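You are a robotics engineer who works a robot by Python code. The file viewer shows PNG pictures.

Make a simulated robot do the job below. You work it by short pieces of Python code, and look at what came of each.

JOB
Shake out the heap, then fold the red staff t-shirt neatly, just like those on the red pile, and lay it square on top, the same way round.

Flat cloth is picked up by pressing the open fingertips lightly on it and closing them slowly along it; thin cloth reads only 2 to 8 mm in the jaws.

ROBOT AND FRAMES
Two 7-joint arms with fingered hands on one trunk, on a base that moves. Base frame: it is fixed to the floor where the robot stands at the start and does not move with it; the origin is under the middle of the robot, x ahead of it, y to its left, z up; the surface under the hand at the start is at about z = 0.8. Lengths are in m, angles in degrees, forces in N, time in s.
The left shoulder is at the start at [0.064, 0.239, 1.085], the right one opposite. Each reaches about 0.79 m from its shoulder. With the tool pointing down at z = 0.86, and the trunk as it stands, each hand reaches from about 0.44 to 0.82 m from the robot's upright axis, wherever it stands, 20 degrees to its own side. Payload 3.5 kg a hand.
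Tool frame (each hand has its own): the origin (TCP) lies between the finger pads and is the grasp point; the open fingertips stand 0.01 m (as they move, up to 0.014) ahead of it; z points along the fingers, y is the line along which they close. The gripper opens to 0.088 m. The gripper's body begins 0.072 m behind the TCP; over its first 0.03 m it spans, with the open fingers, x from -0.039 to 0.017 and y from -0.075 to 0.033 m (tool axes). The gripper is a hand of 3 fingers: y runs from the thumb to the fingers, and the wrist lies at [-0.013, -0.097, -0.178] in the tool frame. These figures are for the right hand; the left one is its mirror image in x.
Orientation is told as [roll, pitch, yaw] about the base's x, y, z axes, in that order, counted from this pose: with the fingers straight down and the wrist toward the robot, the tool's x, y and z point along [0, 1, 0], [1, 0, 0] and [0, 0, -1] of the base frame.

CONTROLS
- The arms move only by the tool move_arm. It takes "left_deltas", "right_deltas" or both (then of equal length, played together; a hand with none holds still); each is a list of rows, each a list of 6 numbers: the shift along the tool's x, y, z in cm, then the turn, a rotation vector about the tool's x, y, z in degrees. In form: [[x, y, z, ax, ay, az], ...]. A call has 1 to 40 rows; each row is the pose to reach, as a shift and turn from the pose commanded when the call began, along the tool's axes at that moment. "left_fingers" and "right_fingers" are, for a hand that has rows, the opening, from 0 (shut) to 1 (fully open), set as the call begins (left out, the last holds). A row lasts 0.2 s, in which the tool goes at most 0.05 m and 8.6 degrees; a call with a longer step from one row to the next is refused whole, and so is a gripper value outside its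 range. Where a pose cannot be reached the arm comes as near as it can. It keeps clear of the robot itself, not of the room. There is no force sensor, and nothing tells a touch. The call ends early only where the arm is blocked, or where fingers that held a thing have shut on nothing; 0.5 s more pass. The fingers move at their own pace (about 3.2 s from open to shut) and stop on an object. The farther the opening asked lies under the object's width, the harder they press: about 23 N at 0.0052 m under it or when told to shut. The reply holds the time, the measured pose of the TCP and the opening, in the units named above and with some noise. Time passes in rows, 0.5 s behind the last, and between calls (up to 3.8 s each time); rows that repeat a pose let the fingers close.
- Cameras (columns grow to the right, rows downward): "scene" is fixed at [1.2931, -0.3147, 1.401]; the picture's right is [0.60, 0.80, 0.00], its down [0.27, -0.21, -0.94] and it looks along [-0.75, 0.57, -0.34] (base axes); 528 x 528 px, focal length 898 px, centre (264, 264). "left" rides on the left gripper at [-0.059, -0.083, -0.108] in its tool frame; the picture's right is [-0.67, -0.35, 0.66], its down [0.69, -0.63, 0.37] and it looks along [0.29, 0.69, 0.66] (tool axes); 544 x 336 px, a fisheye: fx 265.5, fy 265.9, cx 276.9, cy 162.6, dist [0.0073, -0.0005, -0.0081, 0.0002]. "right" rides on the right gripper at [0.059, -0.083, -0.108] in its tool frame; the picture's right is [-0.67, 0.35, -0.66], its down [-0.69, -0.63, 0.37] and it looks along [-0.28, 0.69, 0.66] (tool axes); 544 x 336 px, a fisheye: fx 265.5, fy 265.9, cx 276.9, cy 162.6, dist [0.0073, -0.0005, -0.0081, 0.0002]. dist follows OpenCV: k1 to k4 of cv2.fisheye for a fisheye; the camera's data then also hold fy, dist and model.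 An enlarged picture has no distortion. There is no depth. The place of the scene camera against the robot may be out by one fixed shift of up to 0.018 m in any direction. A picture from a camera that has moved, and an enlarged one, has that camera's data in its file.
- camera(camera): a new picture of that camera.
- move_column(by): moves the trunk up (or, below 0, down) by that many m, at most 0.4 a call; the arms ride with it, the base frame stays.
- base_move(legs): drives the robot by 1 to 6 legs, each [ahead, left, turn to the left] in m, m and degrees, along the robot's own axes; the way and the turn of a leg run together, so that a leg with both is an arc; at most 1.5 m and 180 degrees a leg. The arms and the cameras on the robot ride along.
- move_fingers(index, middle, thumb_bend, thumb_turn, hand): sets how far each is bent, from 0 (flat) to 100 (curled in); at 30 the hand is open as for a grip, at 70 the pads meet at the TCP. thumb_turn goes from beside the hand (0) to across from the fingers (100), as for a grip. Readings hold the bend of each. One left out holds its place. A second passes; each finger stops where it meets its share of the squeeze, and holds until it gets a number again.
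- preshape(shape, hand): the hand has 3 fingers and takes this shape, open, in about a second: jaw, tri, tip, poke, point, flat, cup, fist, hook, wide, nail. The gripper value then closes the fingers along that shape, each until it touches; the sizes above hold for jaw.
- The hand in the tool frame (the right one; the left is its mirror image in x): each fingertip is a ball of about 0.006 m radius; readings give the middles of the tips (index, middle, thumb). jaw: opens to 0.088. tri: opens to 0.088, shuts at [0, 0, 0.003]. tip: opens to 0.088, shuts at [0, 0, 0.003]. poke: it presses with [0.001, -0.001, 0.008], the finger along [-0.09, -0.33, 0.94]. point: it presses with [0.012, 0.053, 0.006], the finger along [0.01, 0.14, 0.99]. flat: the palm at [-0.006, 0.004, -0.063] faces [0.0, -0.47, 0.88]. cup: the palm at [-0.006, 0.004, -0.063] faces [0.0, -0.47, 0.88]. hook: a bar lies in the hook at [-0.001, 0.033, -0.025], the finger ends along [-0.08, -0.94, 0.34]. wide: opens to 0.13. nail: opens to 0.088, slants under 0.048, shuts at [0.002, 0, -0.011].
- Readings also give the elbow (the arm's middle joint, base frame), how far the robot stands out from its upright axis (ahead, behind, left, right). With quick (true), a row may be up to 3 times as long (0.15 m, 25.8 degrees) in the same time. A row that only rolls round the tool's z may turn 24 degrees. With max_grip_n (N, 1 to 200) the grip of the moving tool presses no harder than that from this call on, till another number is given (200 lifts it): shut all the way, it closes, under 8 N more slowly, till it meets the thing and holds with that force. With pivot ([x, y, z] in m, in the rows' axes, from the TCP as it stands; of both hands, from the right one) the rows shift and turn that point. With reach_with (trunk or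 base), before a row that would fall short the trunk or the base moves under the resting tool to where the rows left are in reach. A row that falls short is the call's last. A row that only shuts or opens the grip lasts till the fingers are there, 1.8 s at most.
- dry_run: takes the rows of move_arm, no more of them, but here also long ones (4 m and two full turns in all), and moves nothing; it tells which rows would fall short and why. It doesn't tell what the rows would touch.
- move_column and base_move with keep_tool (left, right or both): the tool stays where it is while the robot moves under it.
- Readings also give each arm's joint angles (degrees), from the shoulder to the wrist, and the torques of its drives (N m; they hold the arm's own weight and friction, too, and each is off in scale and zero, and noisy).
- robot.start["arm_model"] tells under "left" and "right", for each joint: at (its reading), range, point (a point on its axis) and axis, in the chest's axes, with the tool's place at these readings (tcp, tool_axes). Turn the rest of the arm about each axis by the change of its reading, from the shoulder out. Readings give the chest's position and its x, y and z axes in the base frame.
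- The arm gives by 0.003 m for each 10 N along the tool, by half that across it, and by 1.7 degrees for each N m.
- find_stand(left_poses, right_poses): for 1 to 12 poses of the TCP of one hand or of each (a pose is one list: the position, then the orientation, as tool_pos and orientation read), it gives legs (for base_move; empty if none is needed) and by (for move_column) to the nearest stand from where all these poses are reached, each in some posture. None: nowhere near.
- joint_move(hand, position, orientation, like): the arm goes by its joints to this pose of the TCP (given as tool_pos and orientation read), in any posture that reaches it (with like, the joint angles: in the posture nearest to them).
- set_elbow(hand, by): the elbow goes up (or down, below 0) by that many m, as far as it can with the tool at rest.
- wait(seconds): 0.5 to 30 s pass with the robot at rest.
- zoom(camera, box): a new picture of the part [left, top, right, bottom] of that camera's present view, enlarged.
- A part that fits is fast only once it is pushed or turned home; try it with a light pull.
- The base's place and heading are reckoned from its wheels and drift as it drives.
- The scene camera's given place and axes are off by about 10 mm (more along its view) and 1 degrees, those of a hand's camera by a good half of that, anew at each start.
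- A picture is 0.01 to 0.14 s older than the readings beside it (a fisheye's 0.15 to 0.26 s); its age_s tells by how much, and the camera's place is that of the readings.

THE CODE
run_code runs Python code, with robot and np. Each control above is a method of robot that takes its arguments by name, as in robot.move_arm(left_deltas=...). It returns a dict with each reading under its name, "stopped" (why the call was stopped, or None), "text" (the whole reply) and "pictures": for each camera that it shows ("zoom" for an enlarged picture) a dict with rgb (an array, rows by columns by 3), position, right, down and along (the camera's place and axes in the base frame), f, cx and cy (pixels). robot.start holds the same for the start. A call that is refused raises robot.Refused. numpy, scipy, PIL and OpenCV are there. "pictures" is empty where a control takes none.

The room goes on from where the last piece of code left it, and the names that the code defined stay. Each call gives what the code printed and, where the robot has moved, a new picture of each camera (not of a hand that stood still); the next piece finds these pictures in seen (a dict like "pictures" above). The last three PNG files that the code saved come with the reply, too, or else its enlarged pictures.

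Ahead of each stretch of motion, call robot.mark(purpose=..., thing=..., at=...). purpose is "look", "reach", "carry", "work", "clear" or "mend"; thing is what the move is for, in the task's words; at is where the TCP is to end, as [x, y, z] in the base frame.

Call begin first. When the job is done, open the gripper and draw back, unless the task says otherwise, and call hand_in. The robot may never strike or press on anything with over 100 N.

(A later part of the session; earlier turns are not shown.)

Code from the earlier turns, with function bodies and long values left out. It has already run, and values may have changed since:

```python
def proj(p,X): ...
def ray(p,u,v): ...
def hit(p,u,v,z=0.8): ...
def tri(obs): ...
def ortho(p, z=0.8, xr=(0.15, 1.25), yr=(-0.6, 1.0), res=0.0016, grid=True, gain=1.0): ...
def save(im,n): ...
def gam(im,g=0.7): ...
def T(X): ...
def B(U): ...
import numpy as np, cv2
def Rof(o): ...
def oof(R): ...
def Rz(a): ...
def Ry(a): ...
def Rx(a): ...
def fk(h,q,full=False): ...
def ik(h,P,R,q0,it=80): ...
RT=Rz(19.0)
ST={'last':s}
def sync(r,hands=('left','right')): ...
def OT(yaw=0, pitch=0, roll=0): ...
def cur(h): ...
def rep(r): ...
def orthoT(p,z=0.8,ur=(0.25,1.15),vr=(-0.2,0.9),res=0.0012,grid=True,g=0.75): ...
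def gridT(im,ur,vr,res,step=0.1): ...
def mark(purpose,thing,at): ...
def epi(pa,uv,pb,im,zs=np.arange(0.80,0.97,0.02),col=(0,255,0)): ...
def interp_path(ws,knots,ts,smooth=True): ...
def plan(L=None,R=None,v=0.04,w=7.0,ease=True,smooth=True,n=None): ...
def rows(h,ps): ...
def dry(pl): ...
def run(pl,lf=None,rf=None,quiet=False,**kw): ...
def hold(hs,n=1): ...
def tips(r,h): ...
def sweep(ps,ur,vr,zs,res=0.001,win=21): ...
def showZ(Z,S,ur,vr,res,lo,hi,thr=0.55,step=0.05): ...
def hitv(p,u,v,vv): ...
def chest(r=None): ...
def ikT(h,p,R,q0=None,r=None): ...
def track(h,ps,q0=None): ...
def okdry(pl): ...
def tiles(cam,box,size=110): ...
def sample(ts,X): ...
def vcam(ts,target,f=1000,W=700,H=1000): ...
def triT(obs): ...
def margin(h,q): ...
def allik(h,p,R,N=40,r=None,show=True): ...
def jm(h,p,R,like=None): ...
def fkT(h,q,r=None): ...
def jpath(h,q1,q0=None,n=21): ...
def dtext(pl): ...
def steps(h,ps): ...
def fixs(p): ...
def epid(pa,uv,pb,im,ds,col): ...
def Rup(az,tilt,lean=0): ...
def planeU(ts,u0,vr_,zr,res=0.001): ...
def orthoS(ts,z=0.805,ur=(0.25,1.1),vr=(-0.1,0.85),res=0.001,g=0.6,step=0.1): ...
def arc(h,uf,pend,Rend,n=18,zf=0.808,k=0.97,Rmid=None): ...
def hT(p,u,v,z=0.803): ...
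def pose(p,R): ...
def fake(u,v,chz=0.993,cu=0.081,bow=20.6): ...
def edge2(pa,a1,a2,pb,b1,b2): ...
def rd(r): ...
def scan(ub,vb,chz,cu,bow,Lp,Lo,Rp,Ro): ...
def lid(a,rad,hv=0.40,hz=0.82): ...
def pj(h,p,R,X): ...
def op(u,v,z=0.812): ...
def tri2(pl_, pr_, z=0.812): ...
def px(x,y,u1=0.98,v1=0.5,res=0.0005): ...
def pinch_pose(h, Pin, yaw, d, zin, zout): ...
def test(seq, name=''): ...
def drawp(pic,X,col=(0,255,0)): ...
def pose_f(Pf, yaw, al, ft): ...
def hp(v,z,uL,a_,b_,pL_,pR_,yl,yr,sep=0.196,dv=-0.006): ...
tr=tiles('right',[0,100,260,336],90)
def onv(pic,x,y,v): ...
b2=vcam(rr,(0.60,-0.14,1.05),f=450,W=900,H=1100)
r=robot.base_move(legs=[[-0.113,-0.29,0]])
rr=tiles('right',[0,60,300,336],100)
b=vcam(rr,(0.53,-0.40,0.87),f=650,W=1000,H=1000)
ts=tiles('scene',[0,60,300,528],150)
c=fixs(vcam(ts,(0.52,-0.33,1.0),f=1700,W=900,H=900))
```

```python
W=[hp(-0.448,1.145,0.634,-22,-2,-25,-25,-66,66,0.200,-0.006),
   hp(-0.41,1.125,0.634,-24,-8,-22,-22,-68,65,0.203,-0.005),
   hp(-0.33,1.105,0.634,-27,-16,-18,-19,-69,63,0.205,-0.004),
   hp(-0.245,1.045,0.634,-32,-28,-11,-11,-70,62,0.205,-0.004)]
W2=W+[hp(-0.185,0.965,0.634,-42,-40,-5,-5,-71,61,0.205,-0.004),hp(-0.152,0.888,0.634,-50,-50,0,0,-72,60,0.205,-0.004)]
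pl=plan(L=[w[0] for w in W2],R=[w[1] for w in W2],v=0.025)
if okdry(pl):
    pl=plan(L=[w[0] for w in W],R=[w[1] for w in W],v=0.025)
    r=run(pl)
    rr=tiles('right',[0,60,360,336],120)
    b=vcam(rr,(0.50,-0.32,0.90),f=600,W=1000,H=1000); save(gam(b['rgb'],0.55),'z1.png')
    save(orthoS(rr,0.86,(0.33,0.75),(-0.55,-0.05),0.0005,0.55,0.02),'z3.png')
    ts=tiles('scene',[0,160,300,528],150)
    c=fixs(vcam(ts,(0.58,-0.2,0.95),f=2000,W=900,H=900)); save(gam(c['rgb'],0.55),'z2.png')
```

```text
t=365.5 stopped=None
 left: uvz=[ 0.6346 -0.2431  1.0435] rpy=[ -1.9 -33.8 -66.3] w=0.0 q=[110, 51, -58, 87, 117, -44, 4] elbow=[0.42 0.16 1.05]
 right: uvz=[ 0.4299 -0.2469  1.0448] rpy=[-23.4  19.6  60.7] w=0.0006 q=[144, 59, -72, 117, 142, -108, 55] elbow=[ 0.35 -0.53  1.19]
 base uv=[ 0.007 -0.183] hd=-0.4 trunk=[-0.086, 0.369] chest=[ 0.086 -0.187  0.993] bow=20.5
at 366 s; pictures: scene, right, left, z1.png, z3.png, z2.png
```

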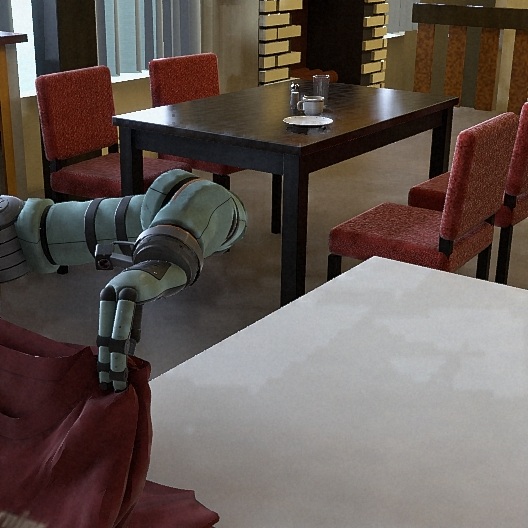

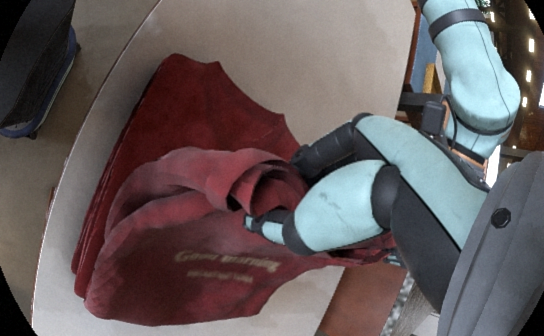

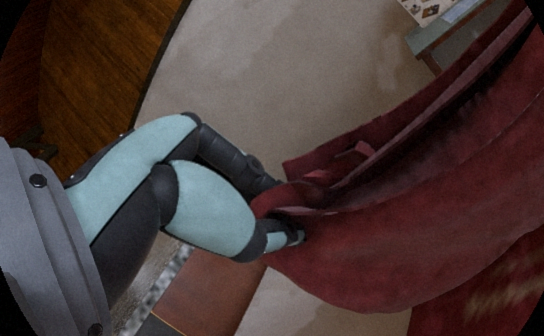

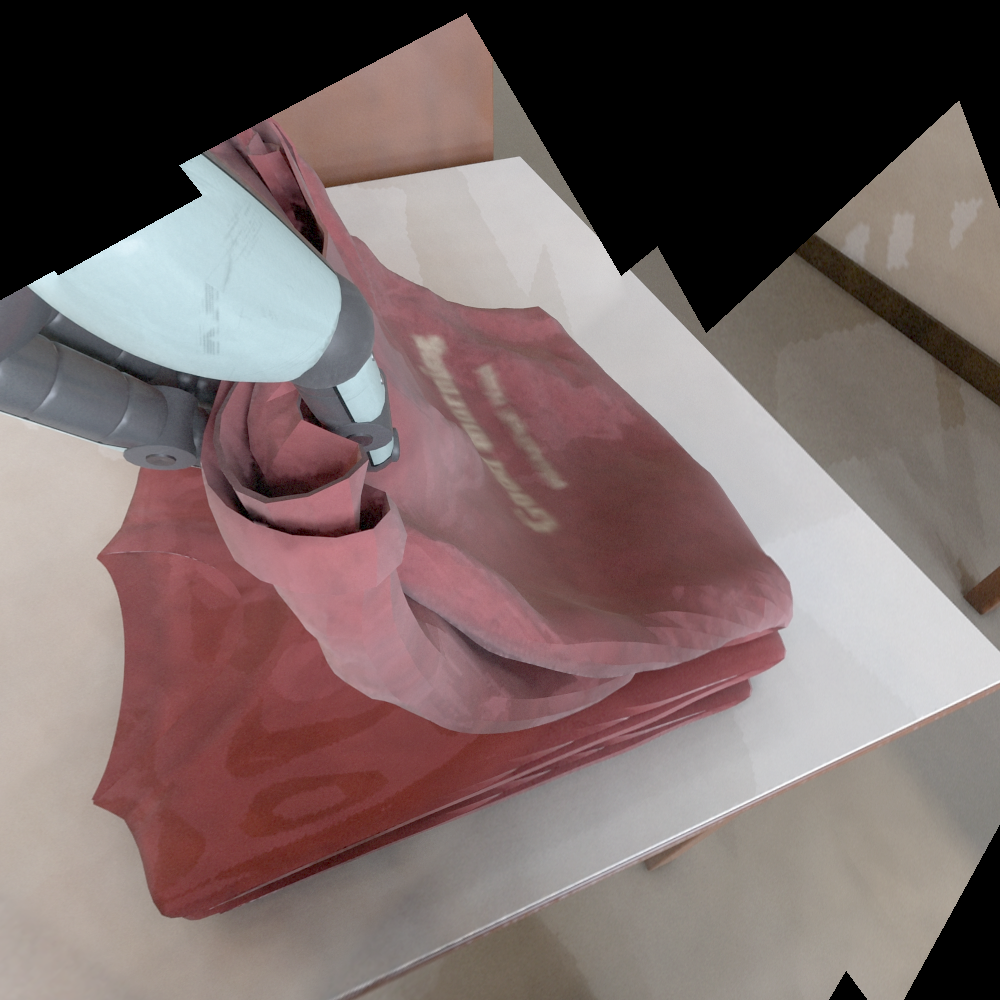

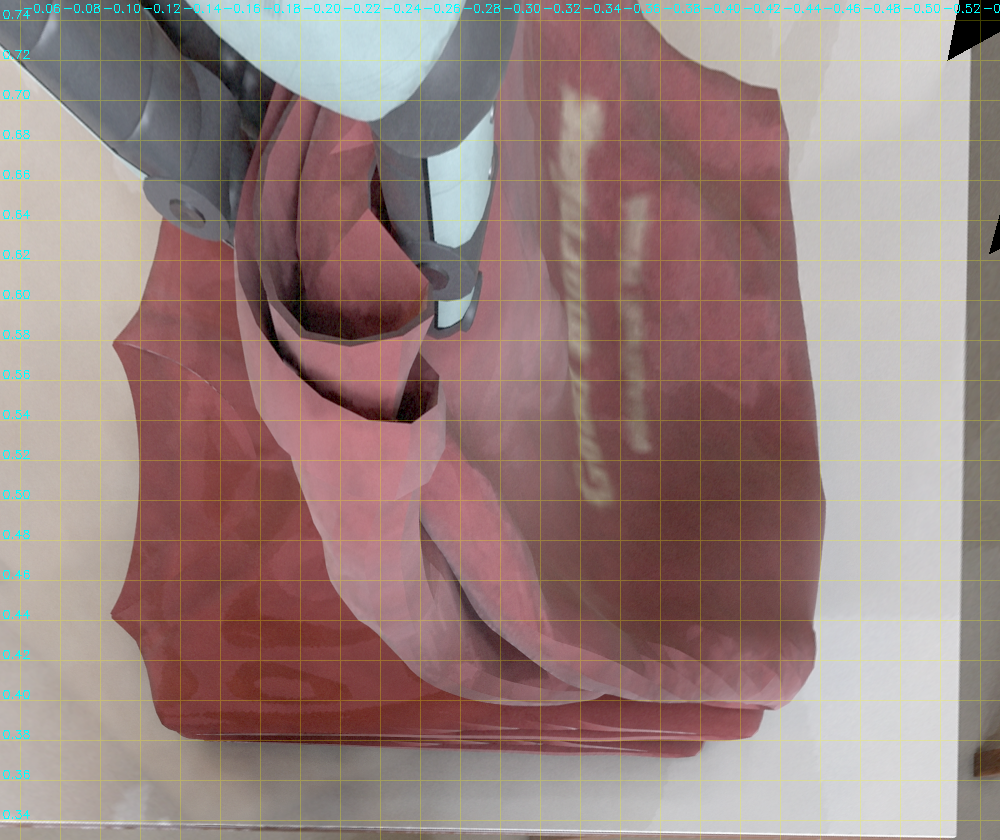

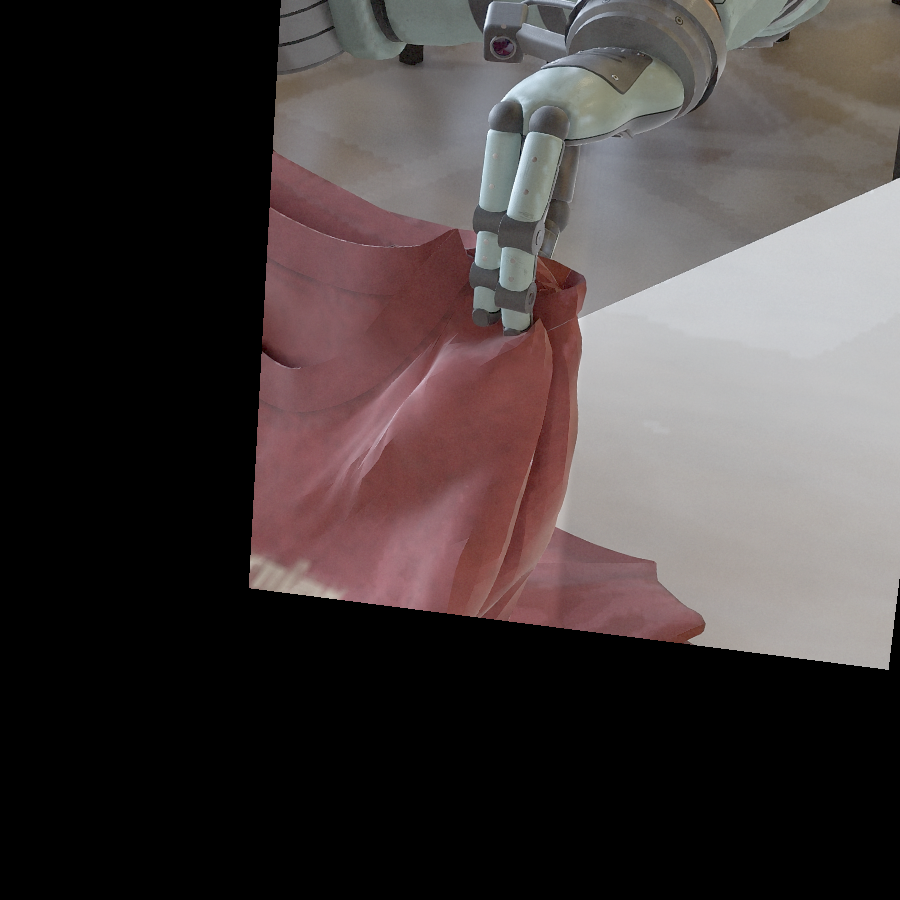

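```python
W=[hp(-0.192,0.965,0.633,-42,-40,-5,-5,-71,61,0.205,-0.004),hp(-0.156,0.892,0.632,-50,-50,0,0,-72,60,0.205,-0.004)]
pl=plan(L=[w[0] for w in W],R=[w[1] for w in W],v=0.022)
if okdry(pl):
    r=run(pl)
    rr=tiles('right',[0,0,420,336],140); tl=tiles('left',[180,0,544,336],130)
    b=vcam(rr,(0.48,-0.24,0.87),f=450,W=900,H=900); a=vcam(tl,(0.57,-0.17,0.88),f=400,W=900,H=900)
    save(np.hstack([gam(a['rgb'],0.55),gam(b['rgb'],0.55)]),'z1.png')
    save(orthoS(rr,0.87,(0.33,0.75),(-0.55,-0.05),0.0005,0.55,0.02),'z3.png')
    ts=tiles('scene',[0,300,300,528],100)
    c=fixs(vcam(ts,(0.56,-0.13,0.89),f=3000,W=1100,H=800)); save(gam(c['rgb'],0.55),'z2.png')
```

```text
t=368.9 stopped=None
 left: uvz=[ 0.6326 -0.1545  0.8913] rpy=[-20.1 -47.  -63.3] w=0.0 q=[70, 48, -33, 86, 144, -51, -36] elbow=[0.38 0.2  0.87]
 right: uvz=[ 0.428  -0.1572  0.8914] rpy=[-30.9  41.5  48.1] w=0.0006 q=[142, 24, -92, 100, 140, -109, 67] elbow=[ 0.4  -0.36  1.16]
 base uv=[ 0.007 -0.183] hd=-0.4 trunk=[-0.086, 0.369] chest=[ 0.087 -0.186  0.992] bow=20.7
at 373 s; pictures: scene, right, left, z1.png, z3.png, z2.png
```

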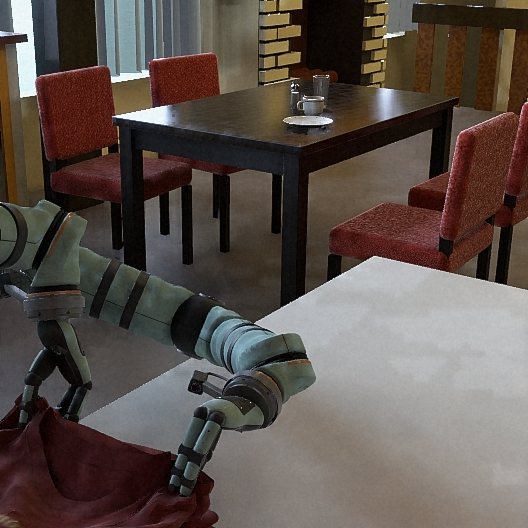

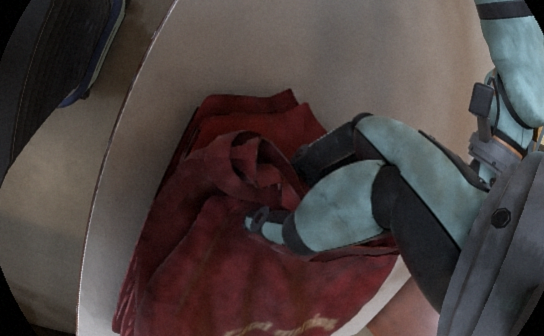

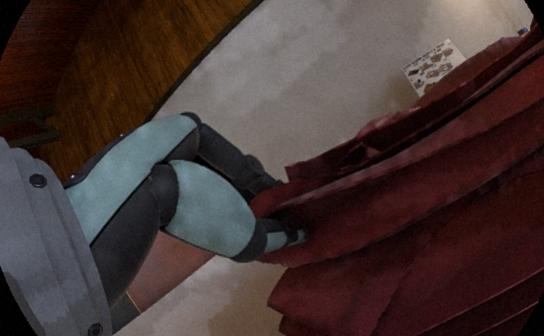

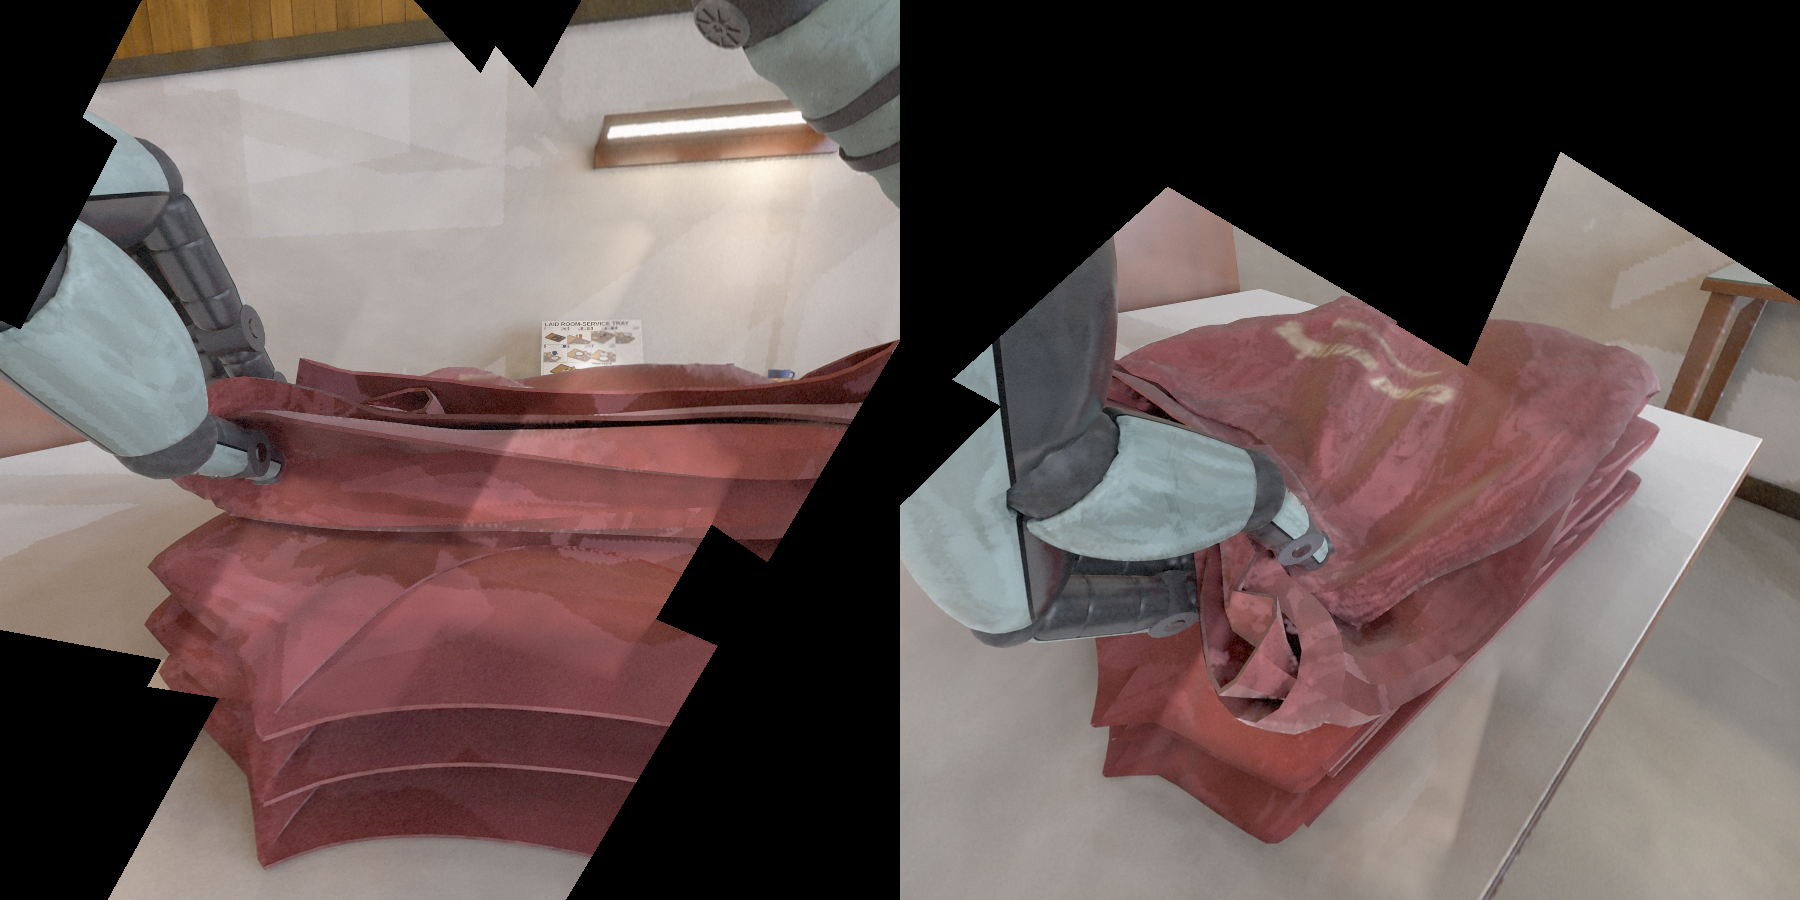

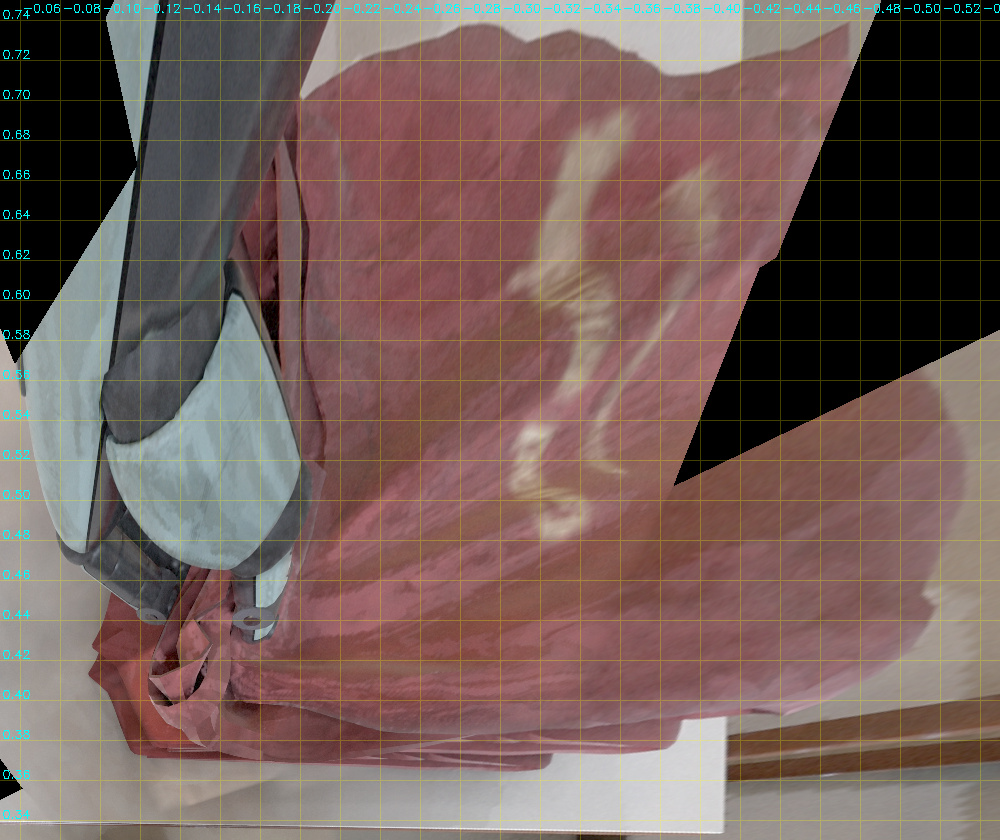

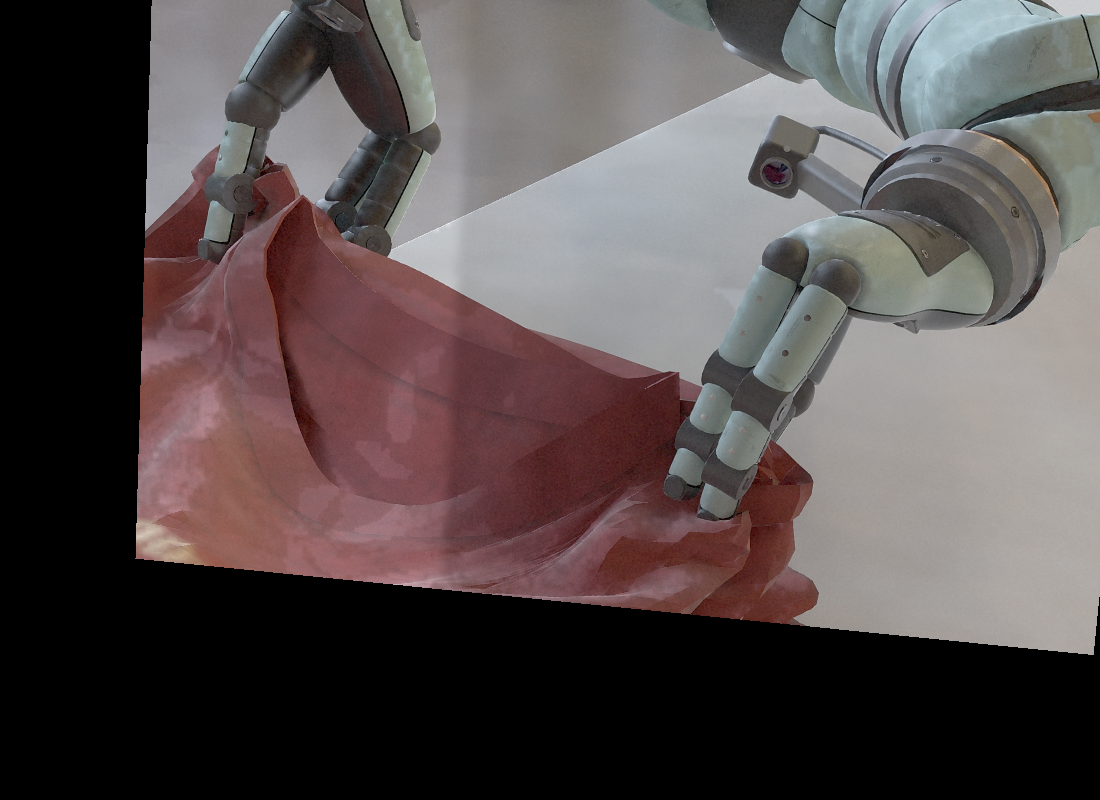

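```python
W0=[hp(-0.144,0.886,0.632,-56,-55,0,0,-72,60,0.205,-0.003)]
W1=[hp(-0.115,0.884,0.632,-54,-52,0,0,-72,60,0.205,-0.003),hp(-0.085,0.884,0.632,-50,-45,0,0,-72,60,0.205,-0.006),hp(-0.06,0.92,0.635,-38,-30,0,0,-70,60,0.205,-0.02)]
pl=plan(L=[w[0] for w in W0+W1],R=[w[1] for w in W0+W1],v=0.02)
if okdry(pl):
    r=run(plan(L=[w[0] for w in W0],R=[w[1] for w in W0],n=3),quiet=True)
    mark('clear','red staff t-shirt: let go and wipe the collar flat',(0.532,-0.07,0.92))
    r=run(hold(('left','right'),5),lf=0.28,rf=0.28,quiet=True)
    r=run(plan(L=[w[0] for w in W1],R=[w[1] for w in W1],v=0.014))
    rr=tiles('right',[0,0,420,336],140); tl=tiles('left',[180,0,544,336],130)
    b=vcam(rr,(0.48,-0.2,0.87),f=450,W=900,H=900); a=vcam(tl,(0.56,-0.17,0.88),f=600,W=900,H=900)
    save(np.hstack([gam(a['rgb'],0.55),gam(b['rgb'],0.55)]),'z1.png')
    ts=tiles('scene',[0,300,300,528],100)
    c=fixs(vcam(ts,(0.56,-0.13,0.89),f=3000,W=1100,H=800)); save(gam(c['rgb'],0.55),'z2.png')
```

```text
OFF left 0.0082 4.0
OFF right 0.0078 3.1
t: 377.5
left_tool_pos: [0.6472, 0.0642, 0.8915]
left_orientation: [-21.3, -48.6, -43.3]
left_gripper_width: 0.0
left_shape: jaw
left_bend: [71.0, 70.0, 66.0, 100.0]
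left_fingertips: [[-0.0049, 0.002, 0.0028], [0.0086, 0.0044, 0.0053], [0.0007, -0.0129, 0.003]]
left_joint angles: [68.5, 46.8, -31.2, 85.1, 145.2, -52.1, -37.1]
left_joint torques: [8.94, 5.03, 8.24, 1.69, 0.4, 0.33, 0.11]
left_elbow: [0.289, 0.311, 0.864]
right_tool_pos: [0.4551, -0.006, 0.8894]
right_orientation: [-32.7, 42.9, 65.8]
right_gripper_width: 0.0006
right_shape: fingers
right_bend: [67.0, 70.0, 71.0, 100.0]
right_fin
OFF left 0.0904 14.1
OFF right 0.0776 21.8
t: 380.3
left_tool_pos: [0.6472, 0.068, 0.8936]
left_orientation: [-20.9, -48.7, -43.5]
left_gripper_width: 0.0263
left_shape: jaw
left_bend: [59.0, 59.0, 58.0, 100.0]
left_fingertips: [[-0.0044, 0.0184, 0.0026], [0.0087, 0.0186, 0.0027], [0.0001, -0.0191, 0.0012]]
left_joint angles: [68.3, 46.9, -30.3, 84.9, 145.1, -52.9, -36.8]
left_joint torques: [7.99, 4.37, 7.55, 1.64, 0.42, 0.3, 0.15]
left_elbow: [0.288, 0.312, 0.864]
right_tool_pos: [0.4536, -0.0036, 0.889]
right_orientation: [-32.6, 42.8, 65.8]
right_gripper_width: 0.0252
right_shape: jaw
right_bend: [59.0, 59.0, 59.0, 100.0]
right_fin
t=380.3 stopped=stopped in row 2 (left hand): the arm was blocked; the commanded pose is now the measured one
 left: uvz=[ 0.6341 -0.1464  0.8936] rpy=[-20.9 -48.7 -62.5] w=0.0263 q=[68, 47, -30, 85, 145, -53, -37] elbow=[0.37 0.2  0.86]
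 right: uvz=[ 0.4277 -0.1511  0.889 ] rpy=[-32.6  42.8  46.8] w=0.0252 q=[143, 21, -93, 97, 141, -110, 67] elbow=[ 0.39 -0.34  1.16]
 base uv=[ 0.007 -0.183] hd=-0.4 trunk=[-0.087, 0.368] chest=[ 0.086 -0.187  0.992] bow=20.6
at 380 s; pictures: scene, right, left, z1.png, z2.png
```

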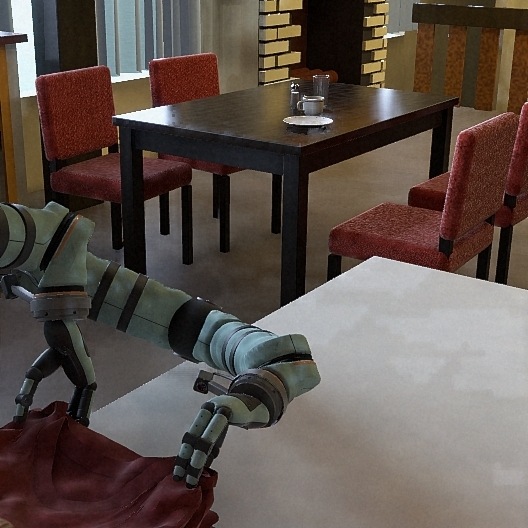

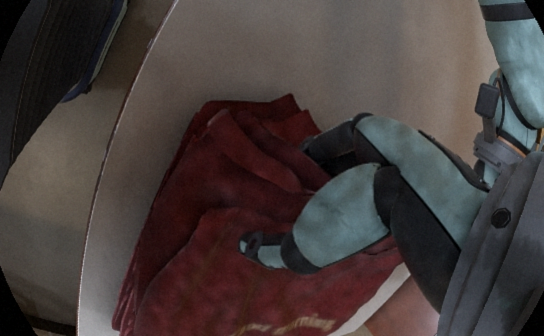

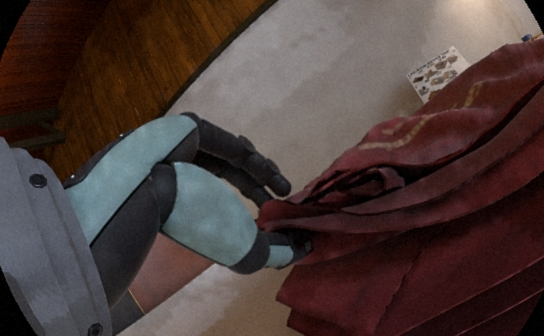

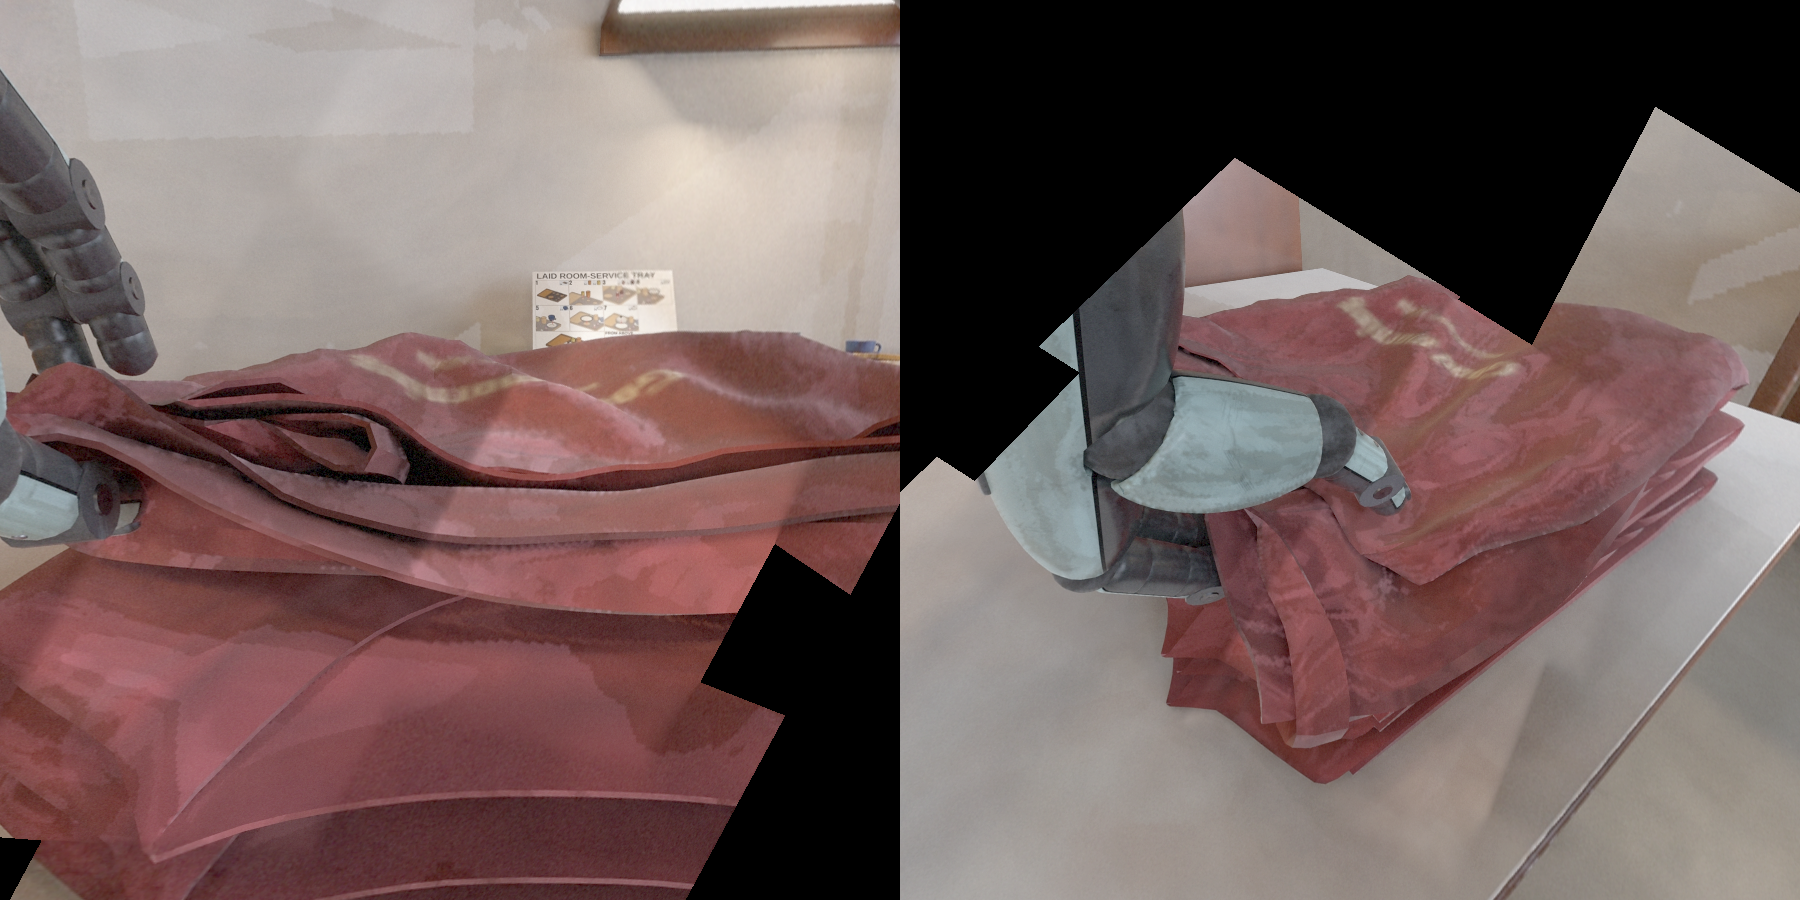

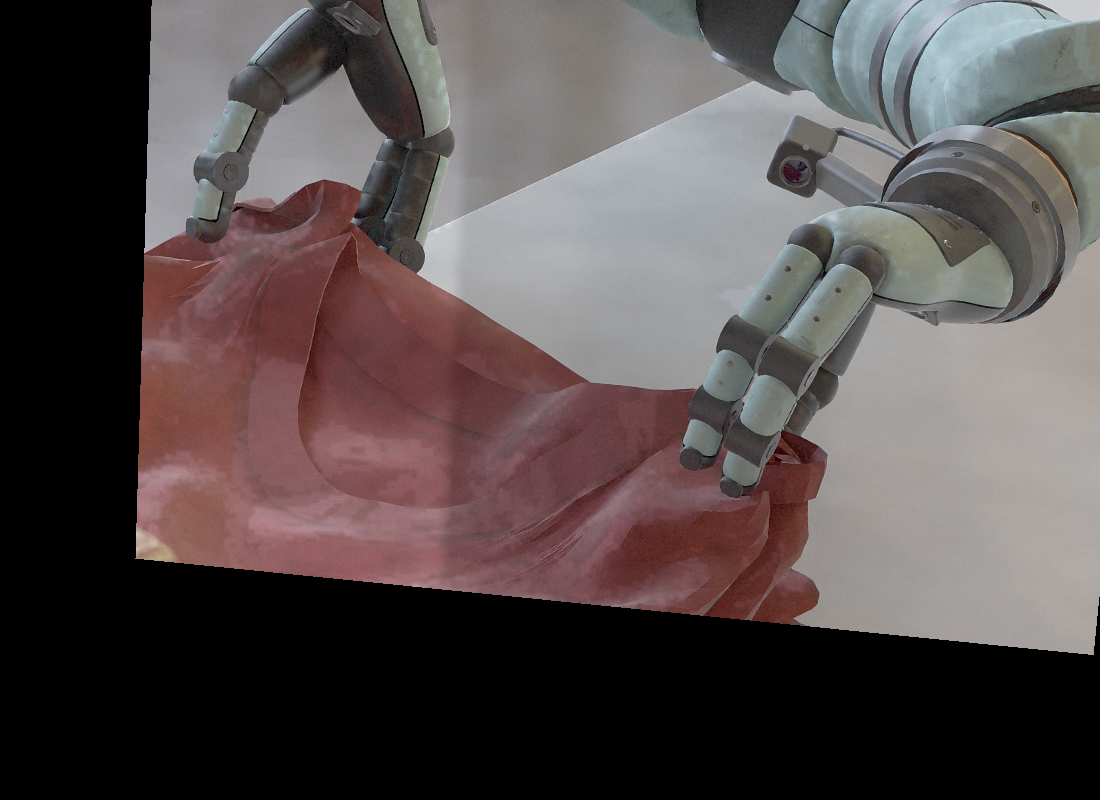

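```python
mark('mend','left elbow off the table',cur('left')[0])
r=robot.set_elbow(hand='left',by=0.07); sync(r); rep(r); rd(r)
W1=[hp(-0.115,0.889,0.634,-48,-50,0,0,-72,60,0.206,-0.003),hp(-0.085,0.889,0.634,-42,-44,0,0,-72,60,0.206,-0.006),hp(-0.06,0.925,0.636,-30,-30,0,0,-70,60,0.206,-0.02)]
pl=plan(L=[w[0] for w in W1],R=[w[1] for w in W1],v=0.014)
print(okdry(pl))
C_,cp_=chest(r)
for q,e in track('left',pl['left'])[::2]:
    print(np.round(q).astype(int).tolist(),T((C_@fk('left',q,True)[3].T).T+cp_)[3].round(3))
```

```text
t=381.2 stopped=None
 left: uvz=[ 0.6341 -0.1456  0.8938] rpy=[-21.  -48.8 -62.5] w=0.0263 q=[74, 54, -43, 86, 160, -46, -49] elbow=[0.38 0.22 0.9 ]
 right: uvz=[ 0.428  -0.1499  0.8895] rpy=[-32.7  42.9  46.7] w=0.0252 q=[143, 22, -93, 97, 141, -110, 67] elbow=[ 0.39 -0.34  1.16]
 base uv=[ 0.007 -0.183] hd=-0.4 trunk=[-0.087, 0.368] chest=[ 0.087 -0.186  0.992] bow=20.7
left cmd [ 0.6341 -0.1456  0.8938] meas [ 0.6341 -0.1456  0.8938] tips [[0.6355, -0.1592, 0.9071], [0.648, -0.1569, 0.9041], [0.6283, -0.1353, 0.8787]] w 0.0263 tq [11.01, 5.21, 9.14, 1.05, 0.37, 0.12, 0.16]
right cmd [ 0.428  -0.1499  0.8895] meas [ 0.428  -0.1499  0.8895] tips [[0.4325, -0.1414, 0.8733], [0.4456, -0.1458, 0.8785], [0.4189, -0.1622, 0.9]] w 0.0252 tq [12.54, 6.15, 5.18, -3.47, 0.01, -0.33, -0.05]
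True
[74, 54, -43, 85, 160, -47, -49] [0.38 0.22 0.9 ]
[74, 57, -44, 84, 161, -50, -47] [0.374 0.231 0.909]
[76, 61, -46, 84, 161, -54, -44] [0.369 0.244 0.927]
[80, 66, -49, 85, 158, -56, -39] [0.366 0.253 0.953]
[87, 69, -53, 85, 155, -59, -31] [0.368 0.255 0.984]
at 381 s; pictures: scene
```

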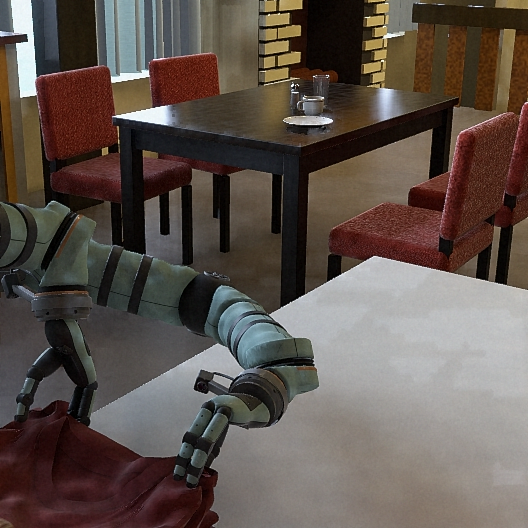

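```python
mark('clear','red staff t-shirt: let go and wipe the collar flat',(0.533,-0.07,0.925))
r=run(pl)
rr=tiles('right',[0,0,420,336],140); tl=tiles('left',[180,0,544,336],130)
b=vcam(rr,(0.48,-0.2,0.87),f=550,W=900,H=900); a=vcam(tl,(0.54,-0.2,0.88),f=650,W=900,H=900)
save(np.hstack([gam(a['rgb'],0.55),gam(b['rgb'],0.55)]),'z1.png')
ts=tiles('scene',[0,300,300,528],100)
c=fixs(vcam(ts,(0.56,-0.13,0.89),f=3000,W=1100,H=800)); save(gam(c['rgb'],0.55),'z2.png')
```

```text
t=384.4 stopped=None
 left: uvz=[ 0.6357 -0.0604  0.9247] rpy=[-11.2 -28.  -67. ] w=0.0263 q=[80, 63, -36, 85, 142, -69, -18] elbow=[0.37 0.25 0.95]
 right: uvz=[ 0.4301 -0.0812  0.9248] rpy=[-16.4  25.8  56.2] w=0.0252 q=[140, 24, -82, 94, 131, -99, 66] elbow=[ 0.4  -0.36  1.15]
 base uv=[ 0.007 -0.183] hd=-0.4 trunk=[-0.087, 0.368] chest=[ 0.086 -0.186  0.993] bow=20.6
at 384 s; pictures: scene, right, left, z1.png, z2.png
```

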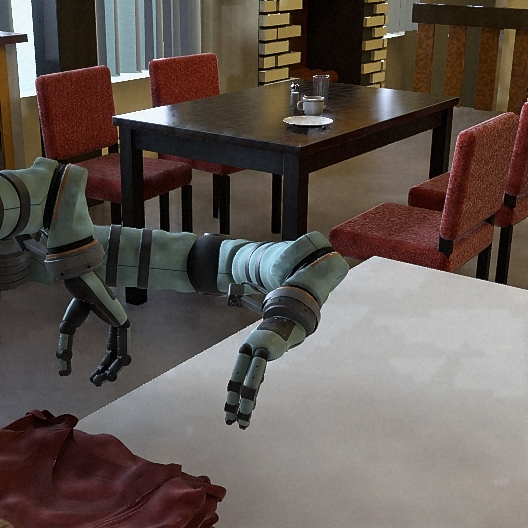

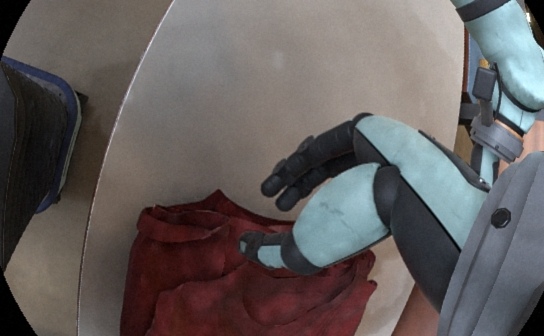

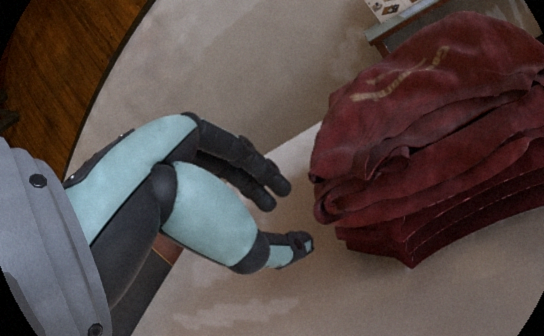

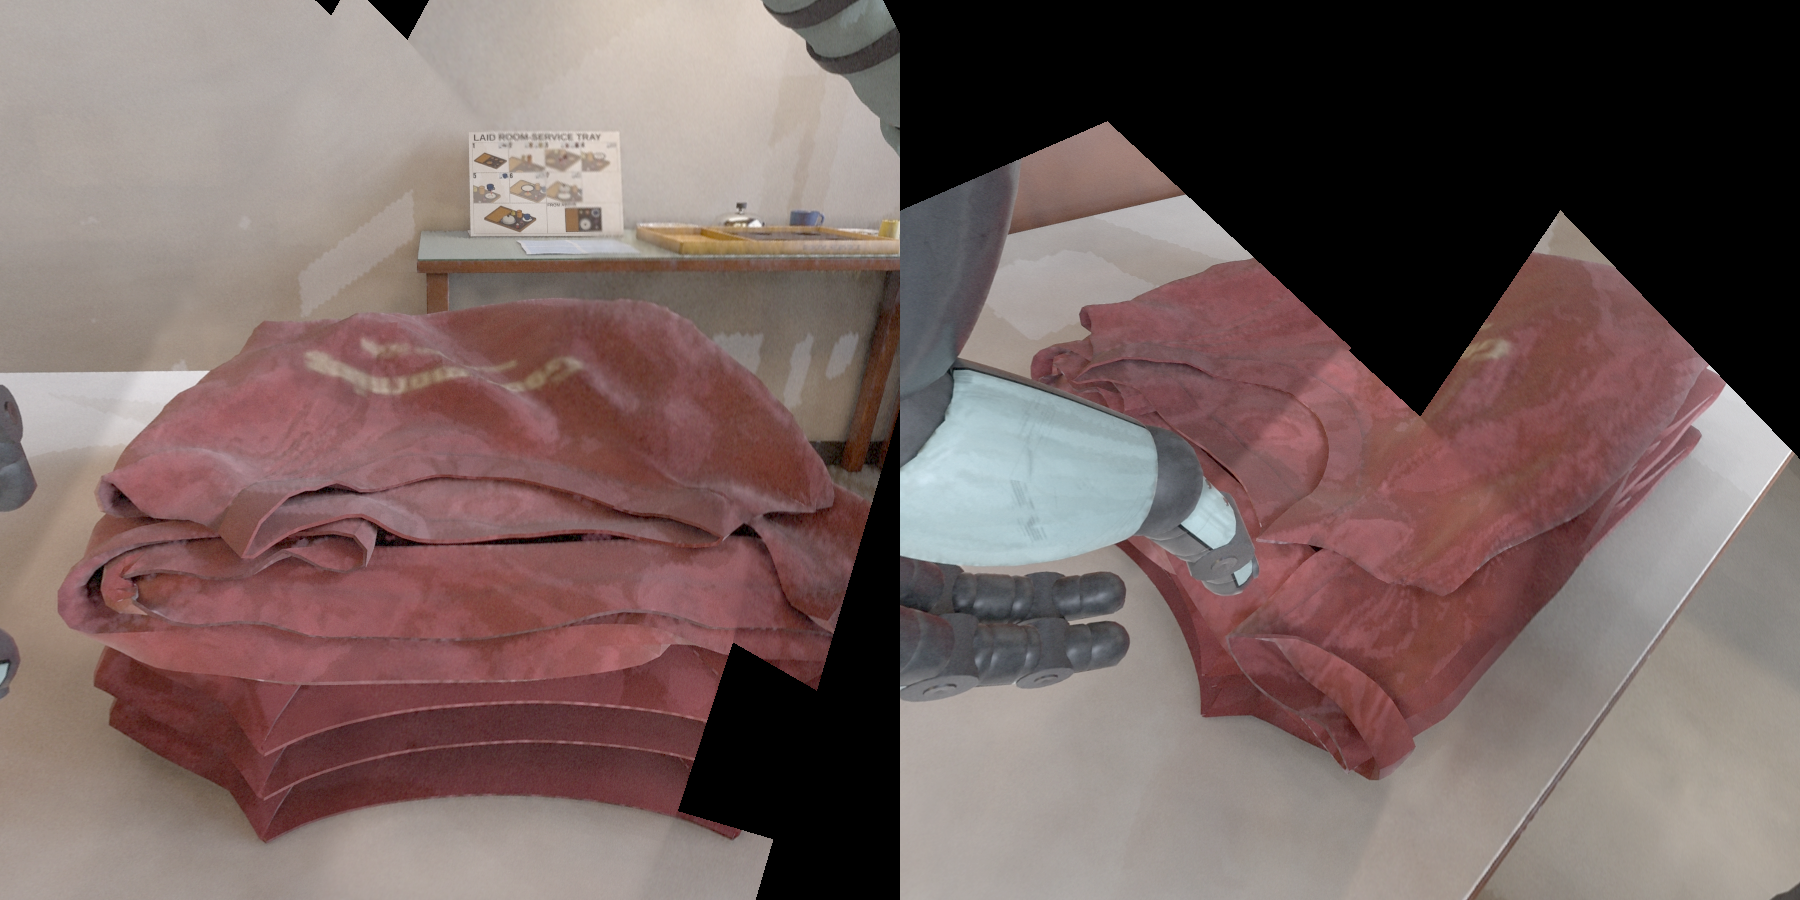

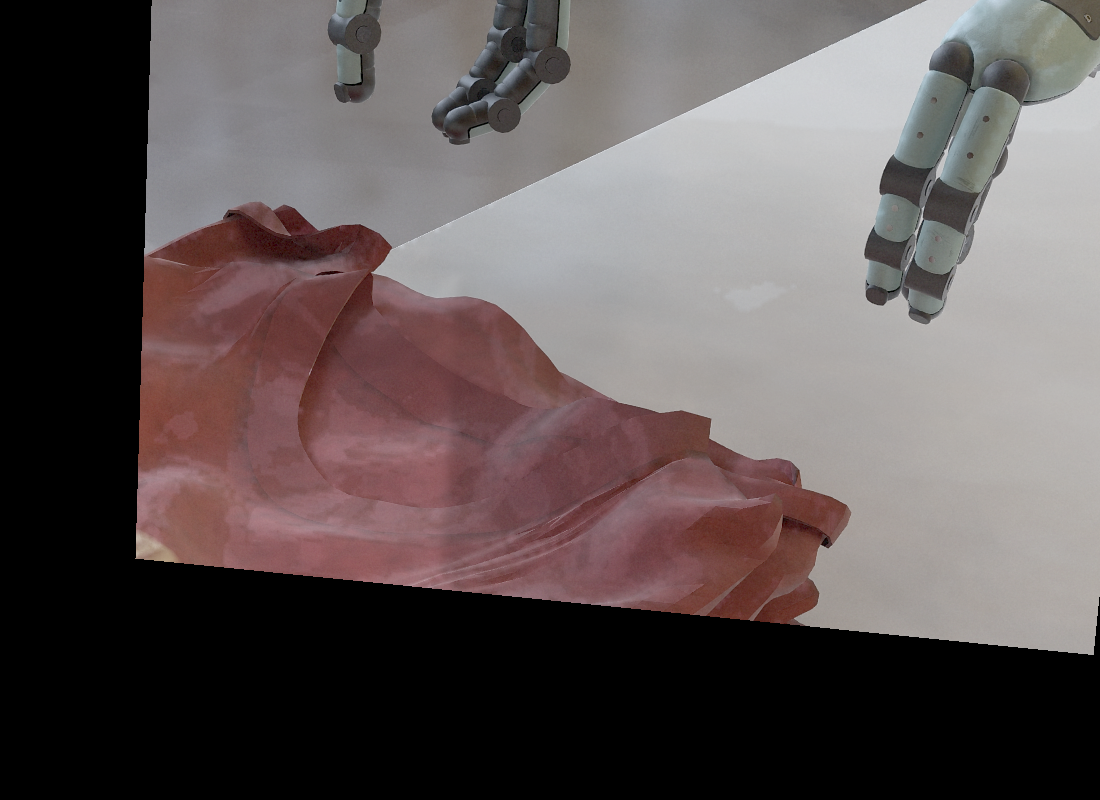

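```python
pts=[(0.385,-0.10,0.87),(0.385,-0.45,0.87),(0.66,-0.10,0.87),(0.66,-0.45,0.87)]
for h,p,o in [('left',(0.66,-0.12,1.07),OT(-55)),('left',(0.68,-0.14,1.08),OT(-45)),('left',(0.68,-0.10,1.08),Rx(-10)@OT(-45)),('right',(0.46,-0.36,1.08),OT(40)),('right',(0.47,-0.40,1.08),OT(30)),('right',(0.47,-0.42,1.08),OT(45))]:
    print(h,p,oof(o).round(),[pj(h,np.array(p),o,X) for X in pts])
pl=plan(L=[((0.655,-0.08,1.0),Rx(-18)@OT(-58)),((0.68,-0.12,1.08),Rx(-6)@OT(-48))],R=[((0.44,-0.18,1.02),Rx(-15)@OT(50)),((0.47,-0.40,1.08),OT(35))])
print(okdry(pl))
```

```text
left (0.66, -0.12, 1.07) [  0.   0. -55.] [(616, 227), (516, 0), (392, 267), (373, 47)]
left (0.68, -0.14, 1.08) [  0.   0. -45.] [(621, 293), (572, 25), (404, 286), (417, 47)]
left (0.68, -0.1, 1.08) [ -7.  -7. -45.] [(622, 290), (569, 52), (404, 283), (427, 70)]
right (0.46, -0.36, 1.08) [ 0.  0. 40.] [(86, 67), (123, 339), (236, 86), (291, 274)]
right (0.47, -0.4, 1.08) [ 0.  0. 30.] [(49, 54), (115, 318), (201, 52), (277, 233)]
right (0.47, -0.42, 1.08) [ 0.  0. 45.] [(100, 36), (94, 284), (238, 70), (278, 252)]
True
at 384 s; pictures: scene
```

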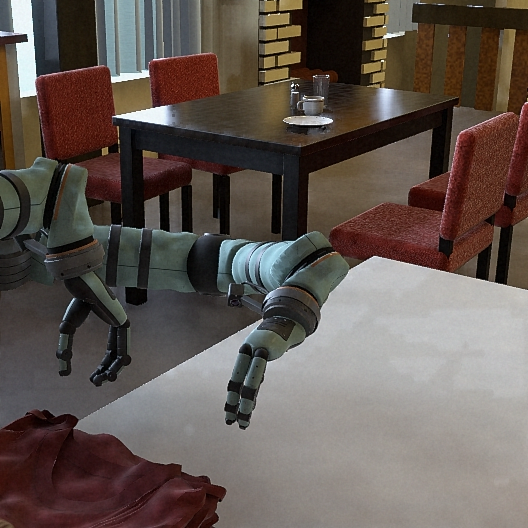

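```python
for h,p,o in [('left',(0.60,-0.05,1.06),OT(-70)),('left',(0.62,-0.05,1.06),Rx(-10)@OT(-72)),('left',(0.62,-0.03,1.05),Rx(-12)@OT(-80))]:
    print(h,p,oof(o).round(),[pj(h,np.array(p),o,X) for X in pts])
mark('look','red staff t-shirt on the red pile: check that it lies square and flat',(0.47,-0.40,1.07))
pl=plan(L=[((0.63,-0.055,0.99),Rx(-20)@OT(-72)),((0.62,-0.05,1.06),Rx(-10)@OT(-74))],R=[((0.44,-0.18,1.02),Rx(-15)@OT(50)),((0.47,-0.40,1.07),OT(38))])
if okdry(pl): r=run(pl)
tr=tiles('right',[30,0,340,336],112); tl=tiles('left',[300,0,544,336],112)
b=vcam(tr,(0.52,-0.28,0.87),f=750,W=900,H=900); a=vcam(tl,(0.52,-0.26,0.87),f=850,W=900,H=900)
save(np.hstack([gam(a['rgb'],0.55),gam(b['rgb'],0.55)]),'z1.png')
save(np.vstack([np.array(orthoS(tl,0.88,(0.34,0.71),(-0.52,-0.04),0.0005,0.55,0.02)),np.array(orthoS(tr,0.88,(0.34,0.71),(-0.52,-0.04),0.0005,0.55,0.02))]),'z2.png')
print(T(tl[0]['position']),T(tr[0]['position']))
```

```text
left (0.6, -0.05, 1.06) [  0.   0. -70.] [(536, 129), (409, -10), (337, 227), (297, 62)]
left (0.62, -0.05, 1.06) [ -3. -10. -72.] [(559, 143), (431, 19), (358, 249), (322, 90)]
left (0.62, -0.03, 1.05) [ -2. -12. -80.] [(533, 111), (402, 25), (352, 243), (305, 104)]
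t=388.0 stopped=None
 left: uvz=[ 0.6193 -0.0504  1.0595] rpy=[ -2.8  -9.6 -73.6] w=0.0263 q=[110, 62, -47, 73, 149, -100, 3] elbow=[0.39 0.21 1.07]
 right: uvz=[ 0.4703 -0.4012  1.07  ] rpy=[ 0.   0.  38.1] w=0.0252 q=[130, 96, -65, 117, 144, -94, 48] elbow=[ 0.24 -0.68  1.12]
 base uv=[ 0.007 -0.183] hd=-0.4 trunk=[-0.087, 0.368] chest=[ 0.086 -0.187  0.993] bow=20.6
[0.53949452 0.03041481 1.1549    ] [ 0.36821514 -0.40589274  1.1783    ]
at 388 s; pictures: scene, right, left, z1.png, z2.png
```

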